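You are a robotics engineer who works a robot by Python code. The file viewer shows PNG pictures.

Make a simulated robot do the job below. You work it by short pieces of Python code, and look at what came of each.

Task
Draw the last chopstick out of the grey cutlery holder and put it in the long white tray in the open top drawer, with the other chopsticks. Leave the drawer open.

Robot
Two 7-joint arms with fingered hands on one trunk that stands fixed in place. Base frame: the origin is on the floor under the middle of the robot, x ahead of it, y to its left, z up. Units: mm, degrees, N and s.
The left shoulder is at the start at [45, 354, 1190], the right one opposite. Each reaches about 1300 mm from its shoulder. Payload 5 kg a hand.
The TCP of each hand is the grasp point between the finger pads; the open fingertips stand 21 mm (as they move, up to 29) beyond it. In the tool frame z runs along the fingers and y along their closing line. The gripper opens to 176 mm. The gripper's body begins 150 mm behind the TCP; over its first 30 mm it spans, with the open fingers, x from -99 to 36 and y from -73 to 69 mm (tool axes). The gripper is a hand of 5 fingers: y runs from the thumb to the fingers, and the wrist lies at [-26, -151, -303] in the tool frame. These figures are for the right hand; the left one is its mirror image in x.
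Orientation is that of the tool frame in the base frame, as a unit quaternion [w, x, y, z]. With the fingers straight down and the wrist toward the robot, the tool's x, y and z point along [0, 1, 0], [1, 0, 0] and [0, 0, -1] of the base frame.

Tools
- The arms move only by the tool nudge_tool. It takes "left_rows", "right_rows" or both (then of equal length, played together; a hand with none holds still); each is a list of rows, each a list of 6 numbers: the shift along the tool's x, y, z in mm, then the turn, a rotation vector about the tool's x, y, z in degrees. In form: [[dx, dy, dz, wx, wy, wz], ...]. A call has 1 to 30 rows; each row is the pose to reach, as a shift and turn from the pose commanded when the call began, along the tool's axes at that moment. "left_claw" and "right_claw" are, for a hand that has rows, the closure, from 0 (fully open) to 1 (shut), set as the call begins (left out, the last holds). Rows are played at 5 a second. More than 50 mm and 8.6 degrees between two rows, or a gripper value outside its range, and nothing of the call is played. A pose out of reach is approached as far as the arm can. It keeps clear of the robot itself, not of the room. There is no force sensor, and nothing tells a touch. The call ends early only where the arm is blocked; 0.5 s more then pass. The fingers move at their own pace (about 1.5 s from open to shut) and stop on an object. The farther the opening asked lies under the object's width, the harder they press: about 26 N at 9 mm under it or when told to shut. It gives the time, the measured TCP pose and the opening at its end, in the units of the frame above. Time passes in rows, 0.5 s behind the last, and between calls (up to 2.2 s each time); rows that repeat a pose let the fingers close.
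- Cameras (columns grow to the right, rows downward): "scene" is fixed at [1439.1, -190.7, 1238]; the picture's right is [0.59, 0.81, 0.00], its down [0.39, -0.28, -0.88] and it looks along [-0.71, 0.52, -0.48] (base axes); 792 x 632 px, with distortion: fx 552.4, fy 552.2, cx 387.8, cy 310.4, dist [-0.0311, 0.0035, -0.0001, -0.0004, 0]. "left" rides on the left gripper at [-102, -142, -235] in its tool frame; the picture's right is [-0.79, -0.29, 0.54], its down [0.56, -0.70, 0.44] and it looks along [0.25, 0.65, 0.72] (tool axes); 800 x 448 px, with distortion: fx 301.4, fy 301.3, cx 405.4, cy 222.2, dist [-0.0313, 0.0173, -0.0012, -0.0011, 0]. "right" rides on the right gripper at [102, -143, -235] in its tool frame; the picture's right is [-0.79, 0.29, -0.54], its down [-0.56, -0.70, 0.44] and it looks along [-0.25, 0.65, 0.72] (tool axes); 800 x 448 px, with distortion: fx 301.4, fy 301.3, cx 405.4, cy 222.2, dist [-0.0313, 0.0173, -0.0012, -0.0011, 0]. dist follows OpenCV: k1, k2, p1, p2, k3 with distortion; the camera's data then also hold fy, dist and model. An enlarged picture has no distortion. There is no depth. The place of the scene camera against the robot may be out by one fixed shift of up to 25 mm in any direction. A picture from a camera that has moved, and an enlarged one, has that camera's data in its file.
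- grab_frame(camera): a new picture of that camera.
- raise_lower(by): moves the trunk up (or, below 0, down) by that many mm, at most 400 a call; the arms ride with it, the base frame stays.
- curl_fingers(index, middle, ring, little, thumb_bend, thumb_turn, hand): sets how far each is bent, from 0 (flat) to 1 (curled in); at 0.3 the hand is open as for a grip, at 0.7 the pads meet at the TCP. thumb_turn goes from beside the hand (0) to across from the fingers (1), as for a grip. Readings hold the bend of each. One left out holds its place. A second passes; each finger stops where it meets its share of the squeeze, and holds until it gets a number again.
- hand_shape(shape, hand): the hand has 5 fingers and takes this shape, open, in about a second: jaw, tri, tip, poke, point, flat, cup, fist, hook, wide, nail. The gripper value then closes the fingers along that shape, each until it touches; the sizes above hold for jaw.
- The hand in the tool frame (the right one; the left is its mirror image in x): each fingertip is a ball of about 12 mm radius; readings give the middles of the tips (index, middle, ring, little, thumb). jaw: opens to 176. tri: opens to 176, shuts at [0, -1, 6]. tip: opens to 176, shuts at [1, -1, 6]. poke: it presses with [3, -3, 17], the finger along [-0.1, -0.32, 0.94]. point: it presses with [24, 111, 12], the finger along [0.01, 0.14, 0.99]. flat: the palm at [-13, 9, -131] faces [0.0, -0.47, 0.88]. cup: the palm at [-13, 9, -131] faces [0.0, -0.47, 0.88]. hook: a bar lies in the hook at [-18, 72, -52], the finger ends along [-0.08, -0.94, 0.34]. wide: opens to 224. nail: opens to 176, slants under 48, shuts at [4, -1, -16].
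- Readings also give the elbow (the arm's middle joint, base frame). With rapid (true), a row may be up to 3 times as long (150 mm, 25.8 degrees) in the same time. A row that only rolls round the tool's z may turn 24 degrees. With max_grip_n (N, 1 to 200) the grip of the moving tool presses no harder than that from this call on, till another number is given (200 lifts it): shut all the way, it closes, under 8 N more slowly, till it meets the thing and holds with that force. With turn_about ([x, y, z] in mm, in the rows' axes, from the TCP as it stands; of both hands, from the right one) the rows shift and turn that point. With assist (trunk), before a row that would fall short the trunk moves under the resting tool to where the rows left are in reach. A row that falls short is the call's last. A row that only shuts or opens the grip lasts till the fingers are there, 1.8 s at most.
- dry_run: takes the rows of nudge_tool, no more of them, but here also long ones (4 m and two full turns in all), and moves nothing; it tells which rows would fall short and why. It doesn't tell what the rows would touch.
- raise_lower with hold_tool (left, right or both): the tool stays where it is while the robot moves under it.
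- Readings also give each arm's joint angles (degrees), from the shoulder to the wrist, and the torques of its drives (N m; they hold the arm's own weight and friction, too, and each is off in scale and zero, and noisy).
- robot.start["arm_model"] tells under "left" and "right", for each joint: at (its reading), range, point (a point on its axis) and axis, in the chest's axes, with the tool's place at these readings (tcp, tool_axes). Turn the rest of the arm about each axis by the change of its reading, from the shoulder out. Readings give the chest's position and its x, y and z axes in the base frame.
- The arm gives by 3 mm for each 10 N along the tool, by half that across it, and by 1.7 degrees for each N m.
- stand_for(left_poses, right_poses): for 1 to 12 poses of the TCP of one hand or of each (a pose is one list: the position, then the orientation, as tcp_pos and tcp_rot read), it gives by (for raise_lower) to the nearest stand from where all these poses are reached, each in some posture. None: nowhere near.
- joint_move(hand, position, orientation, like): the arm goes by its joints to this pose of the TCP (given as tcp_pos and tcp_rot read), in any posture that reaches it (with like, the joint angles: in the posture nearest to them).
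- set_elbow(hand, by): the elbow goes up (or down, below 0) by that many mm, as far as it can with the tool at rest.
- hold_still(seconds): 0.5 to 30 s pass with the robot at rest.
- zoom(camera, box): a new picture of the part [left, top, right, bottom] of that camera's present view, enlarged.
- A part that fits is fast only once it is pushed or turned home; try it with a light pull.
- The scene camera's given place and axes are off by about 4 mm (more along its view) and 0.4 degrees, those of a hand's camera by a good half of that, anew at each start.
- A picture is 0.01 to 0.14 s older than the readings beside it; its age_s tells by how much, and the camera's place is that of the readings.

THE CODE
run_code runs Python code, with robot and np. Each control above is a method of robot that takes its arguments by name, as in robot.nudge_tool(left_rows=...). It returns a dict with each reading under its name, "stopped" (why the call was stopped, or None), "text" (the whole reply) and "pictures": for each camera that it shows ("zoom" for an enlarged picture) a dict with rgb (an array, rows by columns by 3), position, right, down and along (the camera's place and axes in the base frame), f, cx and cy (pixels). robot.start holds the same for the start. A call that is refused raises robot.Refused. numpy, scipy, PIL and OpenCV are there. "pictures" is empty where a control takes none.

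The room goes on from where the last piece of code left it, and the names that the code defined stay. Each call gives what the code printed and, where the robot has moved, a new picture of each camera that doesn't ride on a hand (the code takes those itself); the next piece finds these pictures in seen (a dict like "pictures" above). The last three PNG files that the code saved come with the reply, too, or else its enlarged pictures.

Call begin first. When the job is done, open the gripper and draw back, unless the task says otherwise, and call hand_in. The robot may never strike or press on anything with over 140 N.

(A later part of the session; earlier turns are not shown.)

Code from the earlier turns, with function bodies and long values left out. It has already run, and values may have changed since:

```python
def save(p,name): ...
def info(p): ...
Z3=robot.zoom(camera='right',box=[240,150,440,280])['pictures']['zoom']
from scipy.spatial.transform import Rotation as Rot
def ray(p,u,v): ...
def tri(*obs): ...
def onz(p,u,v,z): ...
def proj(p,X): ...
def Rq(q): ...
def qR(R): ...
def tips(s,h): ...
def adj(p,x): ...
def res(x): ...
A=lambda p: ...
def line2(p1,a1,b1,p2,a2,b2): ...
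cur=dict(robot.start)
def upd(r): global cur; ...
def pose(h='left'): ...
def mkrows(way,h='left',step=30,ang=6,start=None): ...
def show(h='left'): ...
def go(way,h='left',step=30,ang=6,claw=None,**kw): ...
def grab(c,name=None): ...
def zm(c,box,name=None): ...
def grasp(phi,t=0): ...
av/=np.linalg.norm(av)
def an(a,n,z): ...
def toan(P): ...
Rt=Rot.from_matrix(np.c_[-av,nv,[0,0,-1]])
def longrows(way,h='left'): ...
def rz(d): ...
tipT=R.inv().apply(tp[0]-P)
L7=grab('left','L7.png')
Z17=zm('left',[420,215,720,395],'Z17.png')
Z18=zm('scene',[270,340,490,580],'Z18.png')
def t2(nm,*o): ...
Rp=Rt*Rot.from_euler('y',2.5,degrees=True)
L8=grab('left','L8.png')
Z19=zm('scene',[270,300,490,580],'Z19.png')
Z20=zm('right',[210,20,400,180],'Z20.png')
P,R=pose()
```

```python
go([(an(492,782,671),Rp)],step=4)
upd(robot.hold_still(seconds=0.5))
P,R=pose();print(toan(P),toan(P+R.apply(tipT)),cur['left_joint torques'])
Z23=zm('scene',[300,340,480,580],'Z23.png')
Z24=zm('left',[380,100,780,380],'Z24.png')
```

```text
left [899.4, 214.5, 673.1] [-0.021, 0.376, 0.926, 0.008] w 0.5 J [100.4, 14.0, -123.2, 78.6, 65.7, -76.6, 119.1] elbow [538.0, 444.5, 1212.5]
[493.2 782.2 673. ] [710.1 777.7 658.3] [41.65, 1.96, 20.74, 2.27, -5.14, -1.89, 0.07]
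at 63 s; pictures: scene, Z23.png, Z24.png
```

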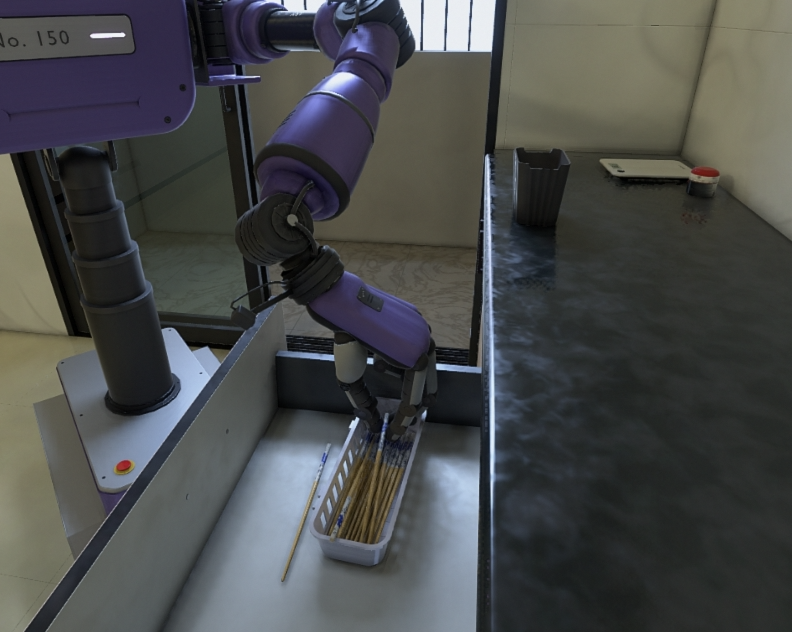

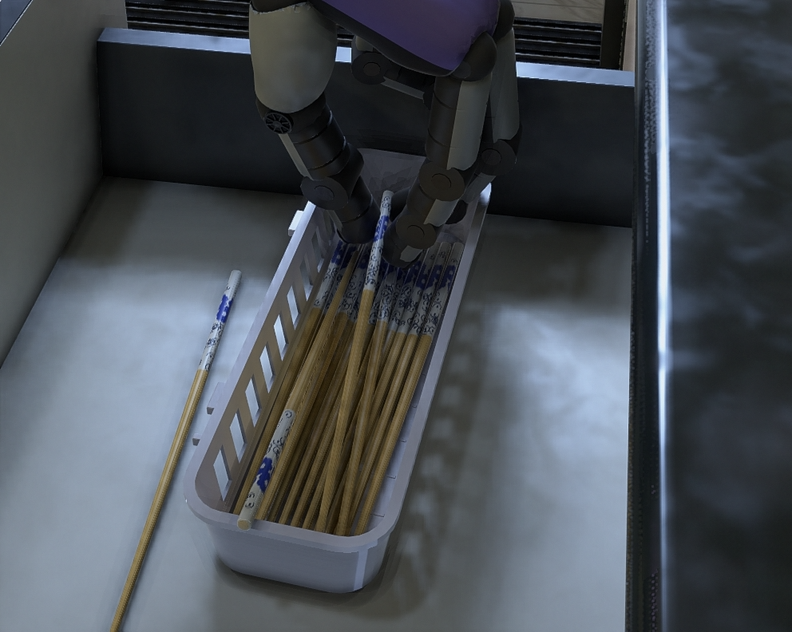

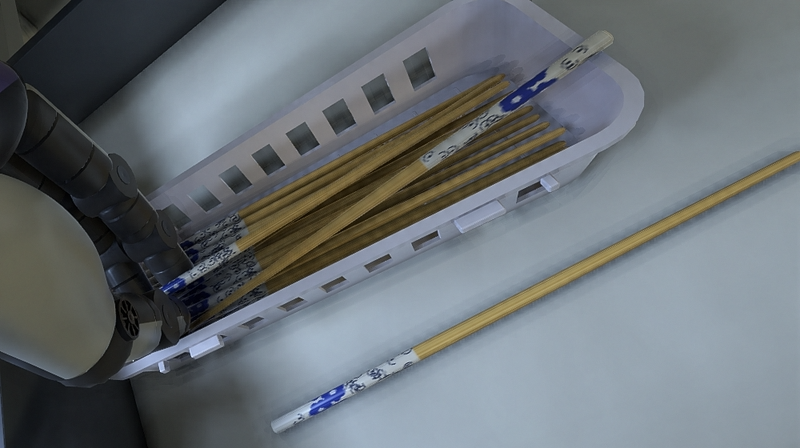

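```python
Rp2=Rt*Rot.from_euler('y',6,degrees=True)
go([(an(492,783,682),Rp2)],step=3,ang=1)
upd(robot.hold_still(seconds=0.5))
P,R=pose();print(toan(P),toan(P+R.apply(tipT)))
Z25=zm('scene',[300,340,480,580],'Z25.png')
upd(robot.nudge_tool(left_rows=[[0]*6]*6,left_claw=0.92));show();print(cur['left_fingertips'])
Z26=zm('scene',[300,340,480,580],'Z26.png')
Z27=zm('left',[380,100,780,380],'Z27.png')
```

```text
left [898.1, 216.2, 679.7] [-0.05, 0.378, 0.924, 0.016] w 0.6 J [98.4, 13.9, -118.7, 75.7, 65.4, -81.2, 113.4] elbow [538.4, 441.8, 1194.7]
[491.2 781.9 679.8] [706.7 776.1 652. ]
left [897.7, 215.0, 680.5] [-0.049, 0.378, 0.924, 0.017] w 12.9 J [98.5, 13.9, -118.7, 75.8, 65.3, -81.2, 113.6] elbow [539.4, 440.0, 1193.2]
[[-15.7, 19.1, 7.3], [15.0, 18.3, 6.1], [42.5, -12.0, -96.3], [64.3, -14.6, -108.3], [-0.2, -18.1, 5.6]]
at 68 s; pictures: scene, Z25.png, Z26.png, Z27.png
```

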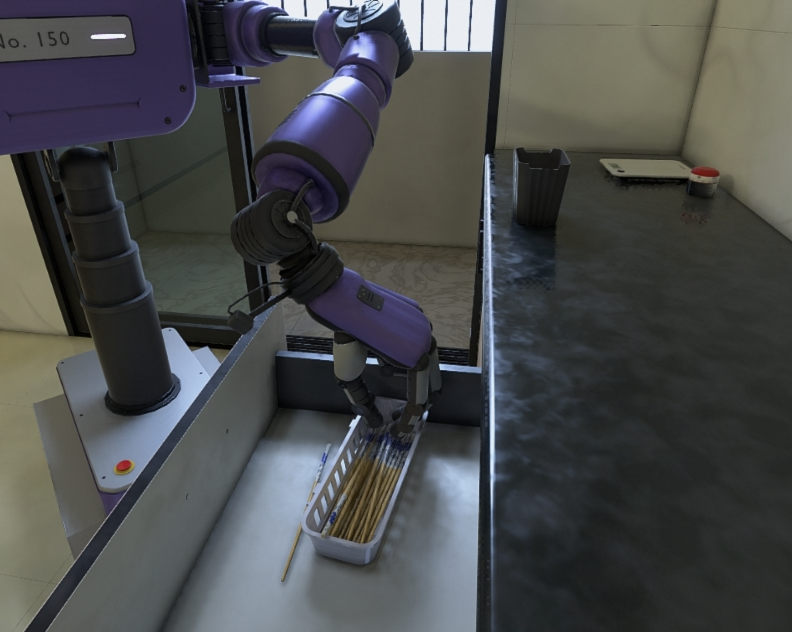

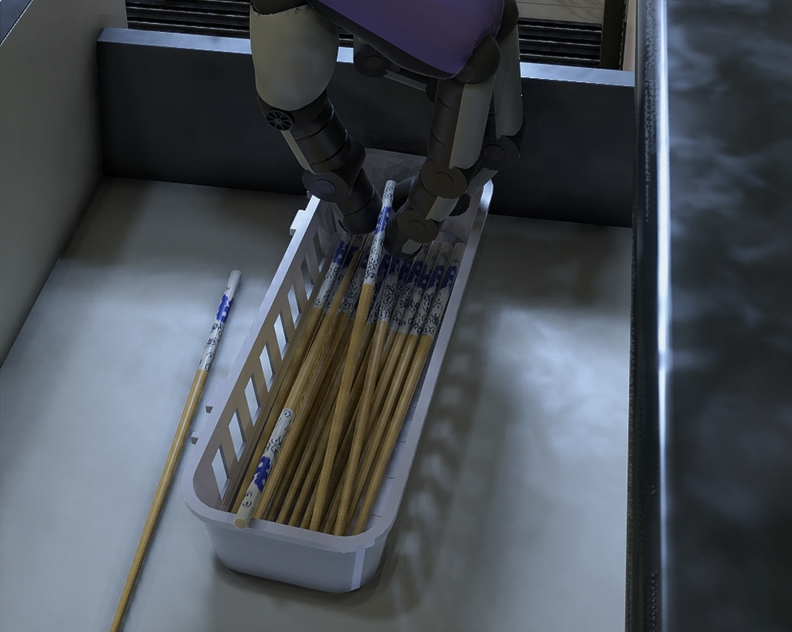

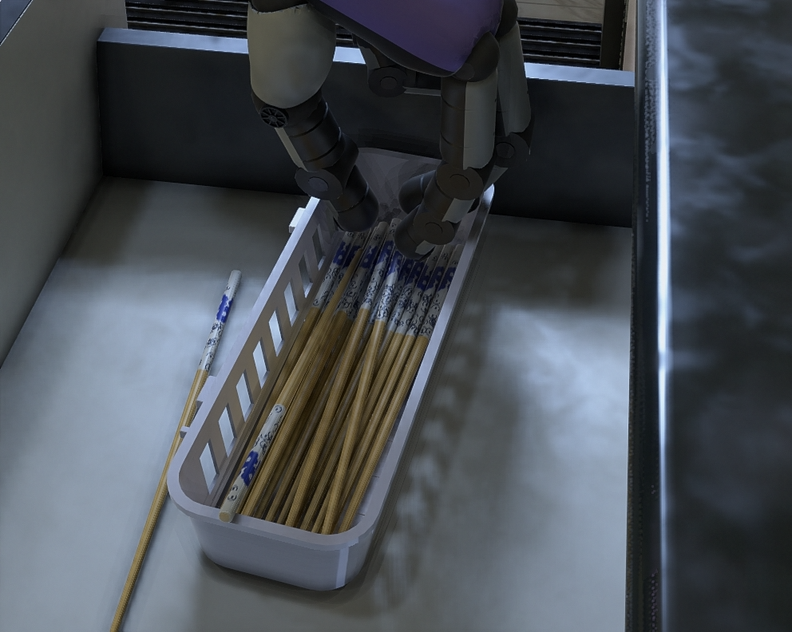

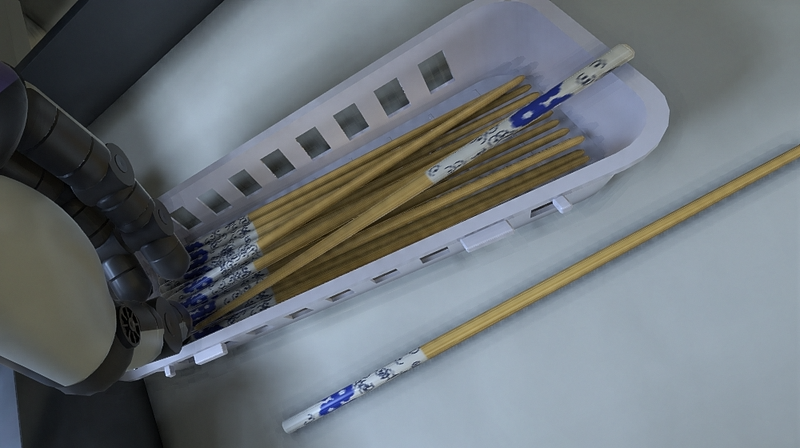

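```python
upd(robot.nudge_tool(left_rows=[[0]*6]*4,left_claw=0.98,max_grip_n=8));print(cur['left_width'],cur['left_fingertips'])
P,R=pose()
go([(P+[0,0,35],R)],step=4)
Z28=zm('scene',[300,340,480,580],'Z28.png')
Z29=zm('left',[380,100,780,380],'Z29.png')
```

```text
4.0 [[-15.0, 13.2, 6.2], [15.4, 14.2, 7.1], [42.7, -12.9, -97.4], [62.9, -13.6, -109.7], [0.1, -15.5, 4.7]]
left [897.2, 214.9, 714.9] [-0.048, 0.382, 0.923, 0.017] w 4.2 J [100.4, 15.1, -117.2, 78.0, 65.8, -83.1, 112.7] elbow [538.1, 452.2, 1213.8]
at 74 s; pictures: scene, Z28.png, Z29.png
```

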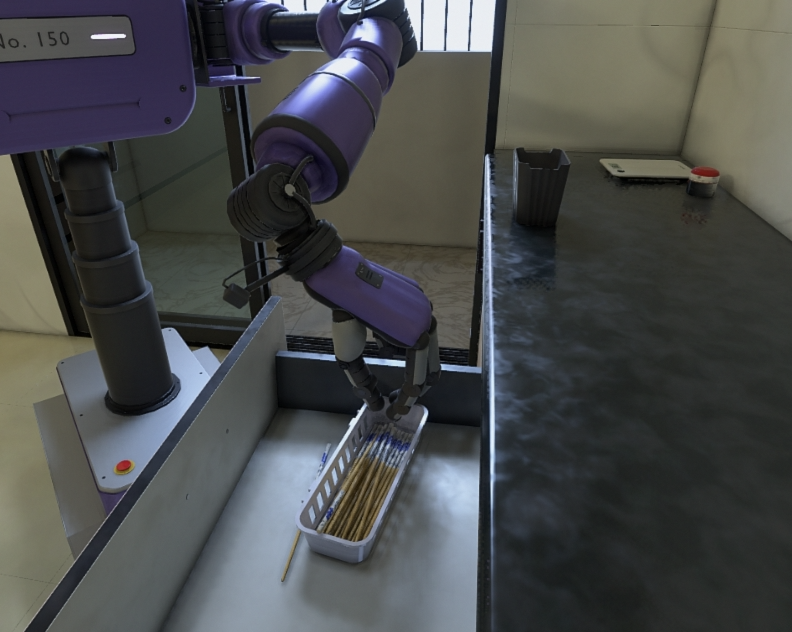

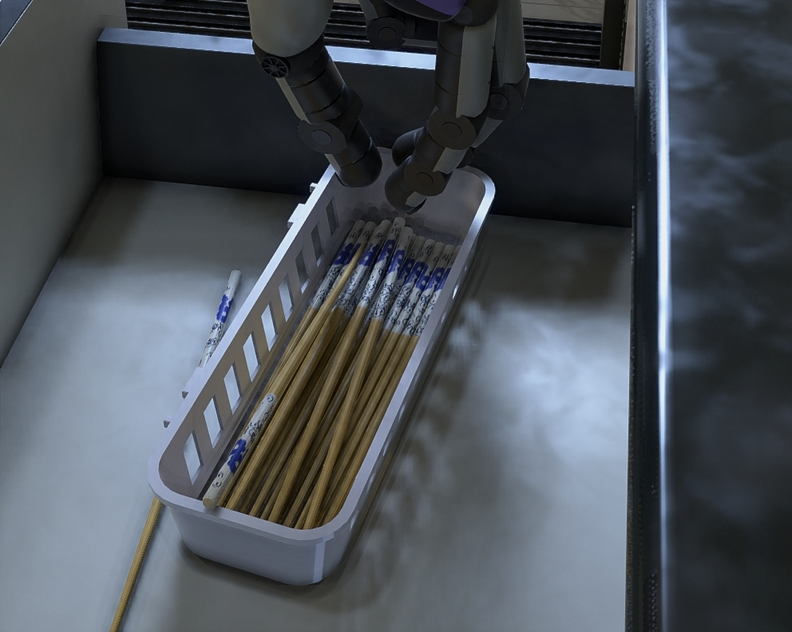

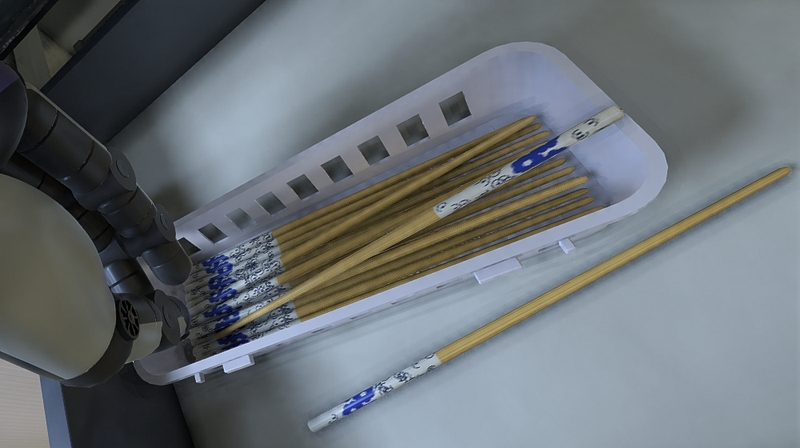

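```python
P,R=pose();print(toan(P))
t2('tab',(Z28,298,214),(Z29,238,365));t2('tab2',(Z28,194,379),(Z29,498,271))
print('orig',toan([876.3,155.1,679.9]),toan([971.2,57,679.4]))
t2('lean top',(Z28,210,501),(Z29,621,112))
t2('stray top',(Z28,236,272),(Z29,310,426))
go([(P+[0,0,25],R)],step=4)
Z30=zm('scene',[300,340,480,580],'Z30.png')
Z31=zm('left',[380,120,780,400],'Z31.png')
```

```text
[491.3 780.9 714.9]
tab [506.6 734.9 678. ] [1.1, 1.1]
tab2 [642.6 709.1 678.9] [0.7, 0.7]
orig [518.2 723.5 679.9] [654.6 719.7 679.4]
lean top [721.  738.4 686. ] [0.2, 0.2]
stray top [515.1 697.4 635.8] [2.0, 2.0]
left [897.1, 216.5, 739.5] [-0.049, 0.381, 0.923, 0.017] w 4.2 J [102.3, 15.5, -116.8, 78.9, 67.1, -84.1, 111.9] elbow [532.6, 458.5, 1227.6]
at 76 s; pictures: scene, Z30.png, Z31.png
```

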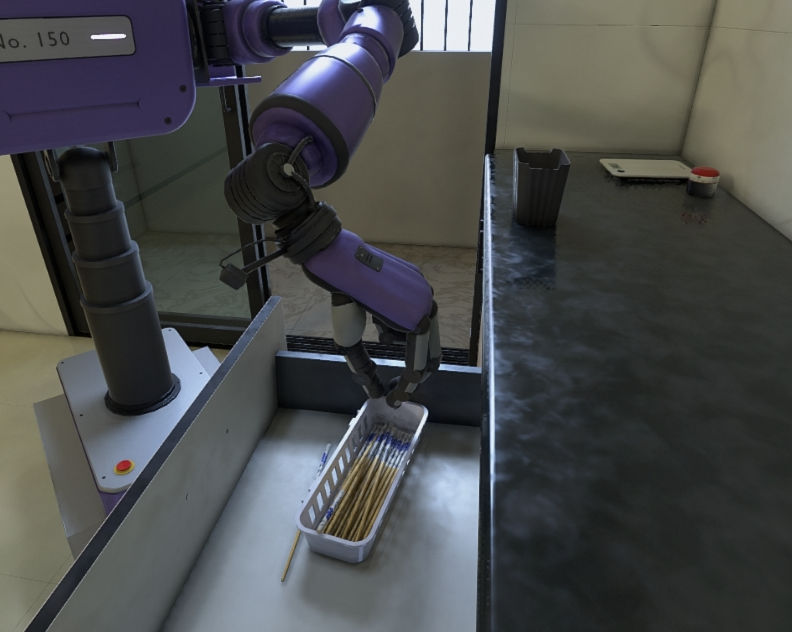

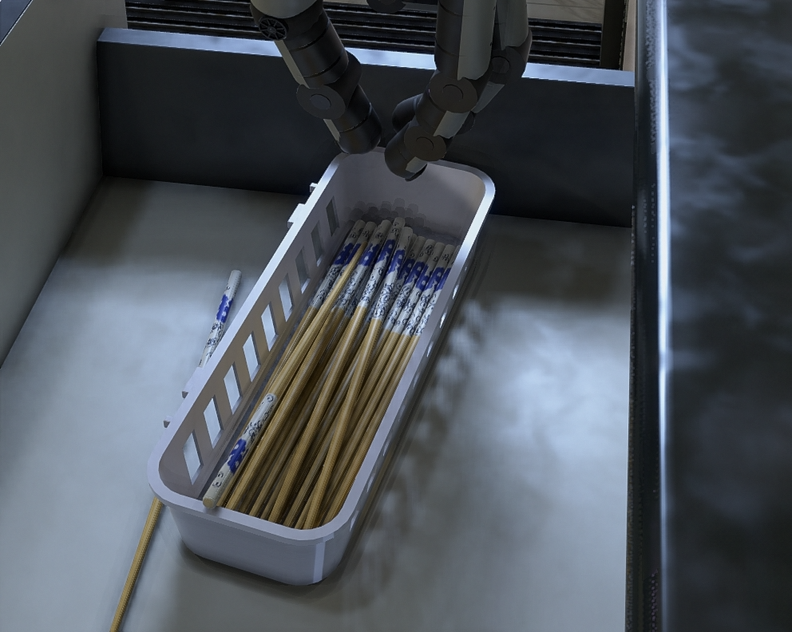

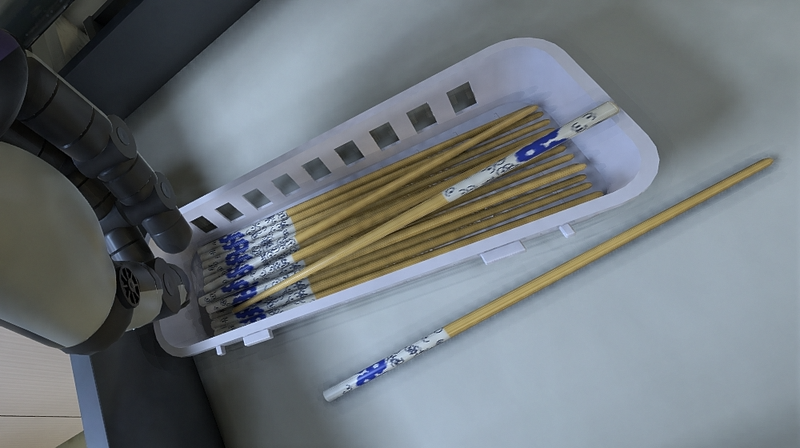

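```python
go([(an(492,778,930),Rt)],step=20)
Z32=zm('left',[420,215,720,405],'Z32.png')
go([(an(470,700,1080),Rt)],step=25)
upd(robot.hand_shape(shape='jaw',hand='left'))
upd(robot.hold_still(seconds=2));show()
Z33=zm('scene',[250,380,490,600],'Z33.png')
Z34=zm('scene',[470,100,620,240],'Z34.png')
```

```text
left [895.5, 210.5, 930.8] [-0.001, 0.377, 0.926, 0.002] w 4.2 J [113.3, 20.7, -110.3, 86.6, 71.8, -90.0, 110.8] elbow [503.2, 500.6, 1330.4]
left [826.1, 172.4, 1080.7] [0.004, 0.376, 0.927, 0.001] w 4.2 J [123.2, 20.7, -104.1, 92.4, 80.5, -99.8, 111.9] elbow [471.9, 497.8, 1411.9]
left [825.8, 174.0, 1079.3] [0.001, 0.376, 0.927, -0.002] w 169.9 J [123.1, 20.7, -104.1, 92.2, 80.7, -99.8, 111.7] elbow [471.0, 497.5, 1410.0]
at 84 s; pictures: scene, Z32.png, Z33.png, Z34.png
```

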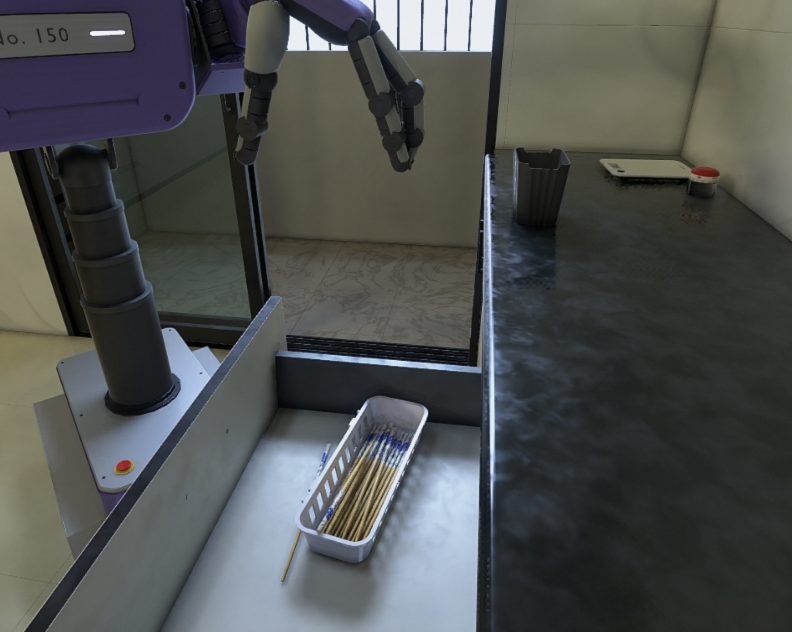

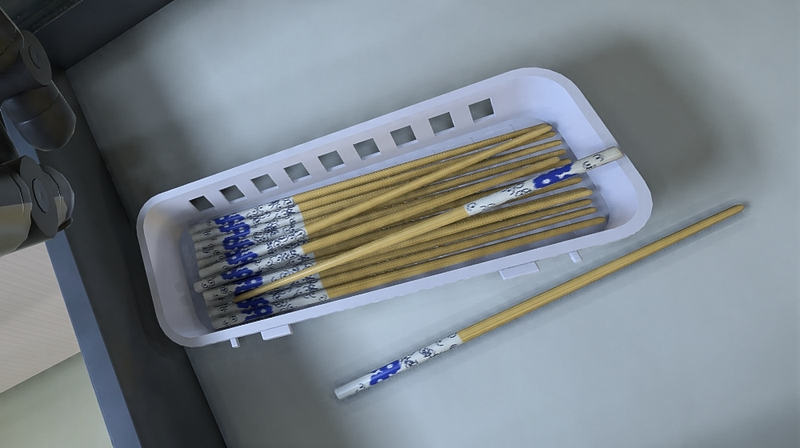

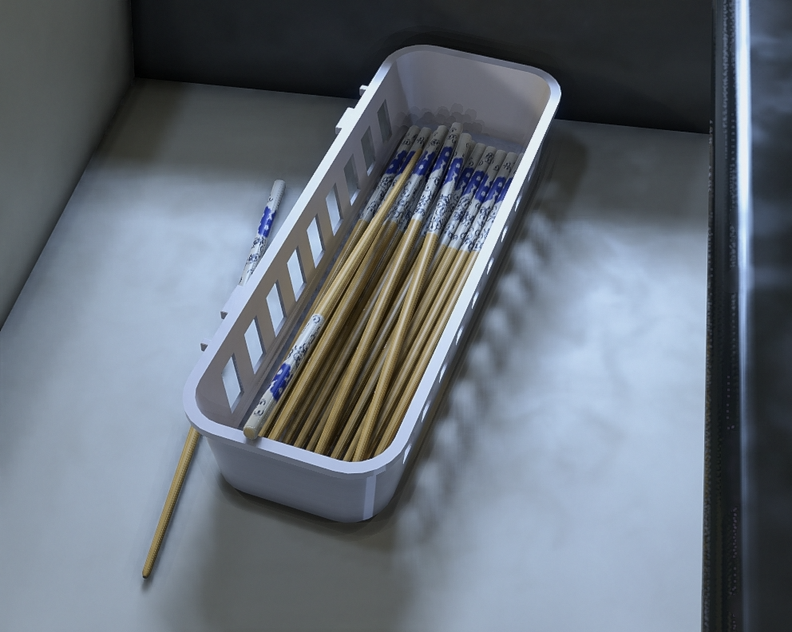

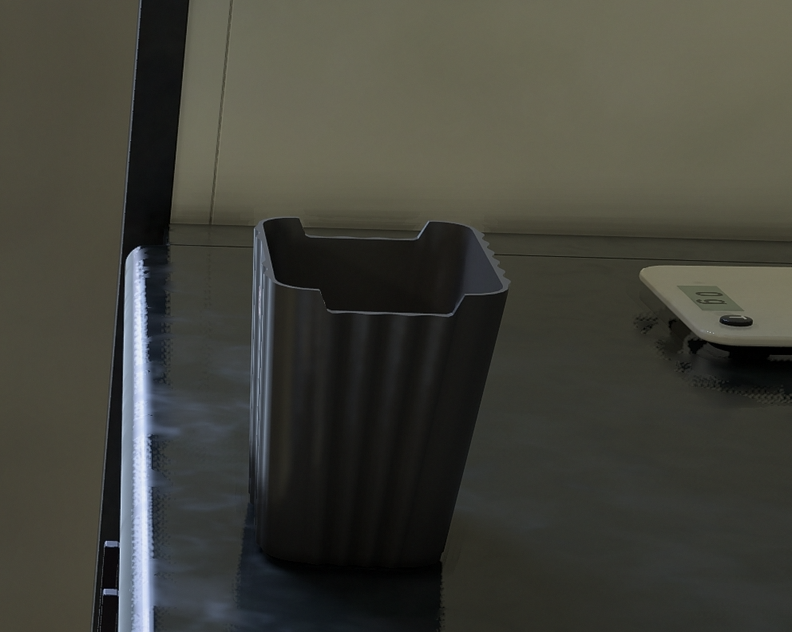

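Request:
hand_in()

```text
Handed in.
```

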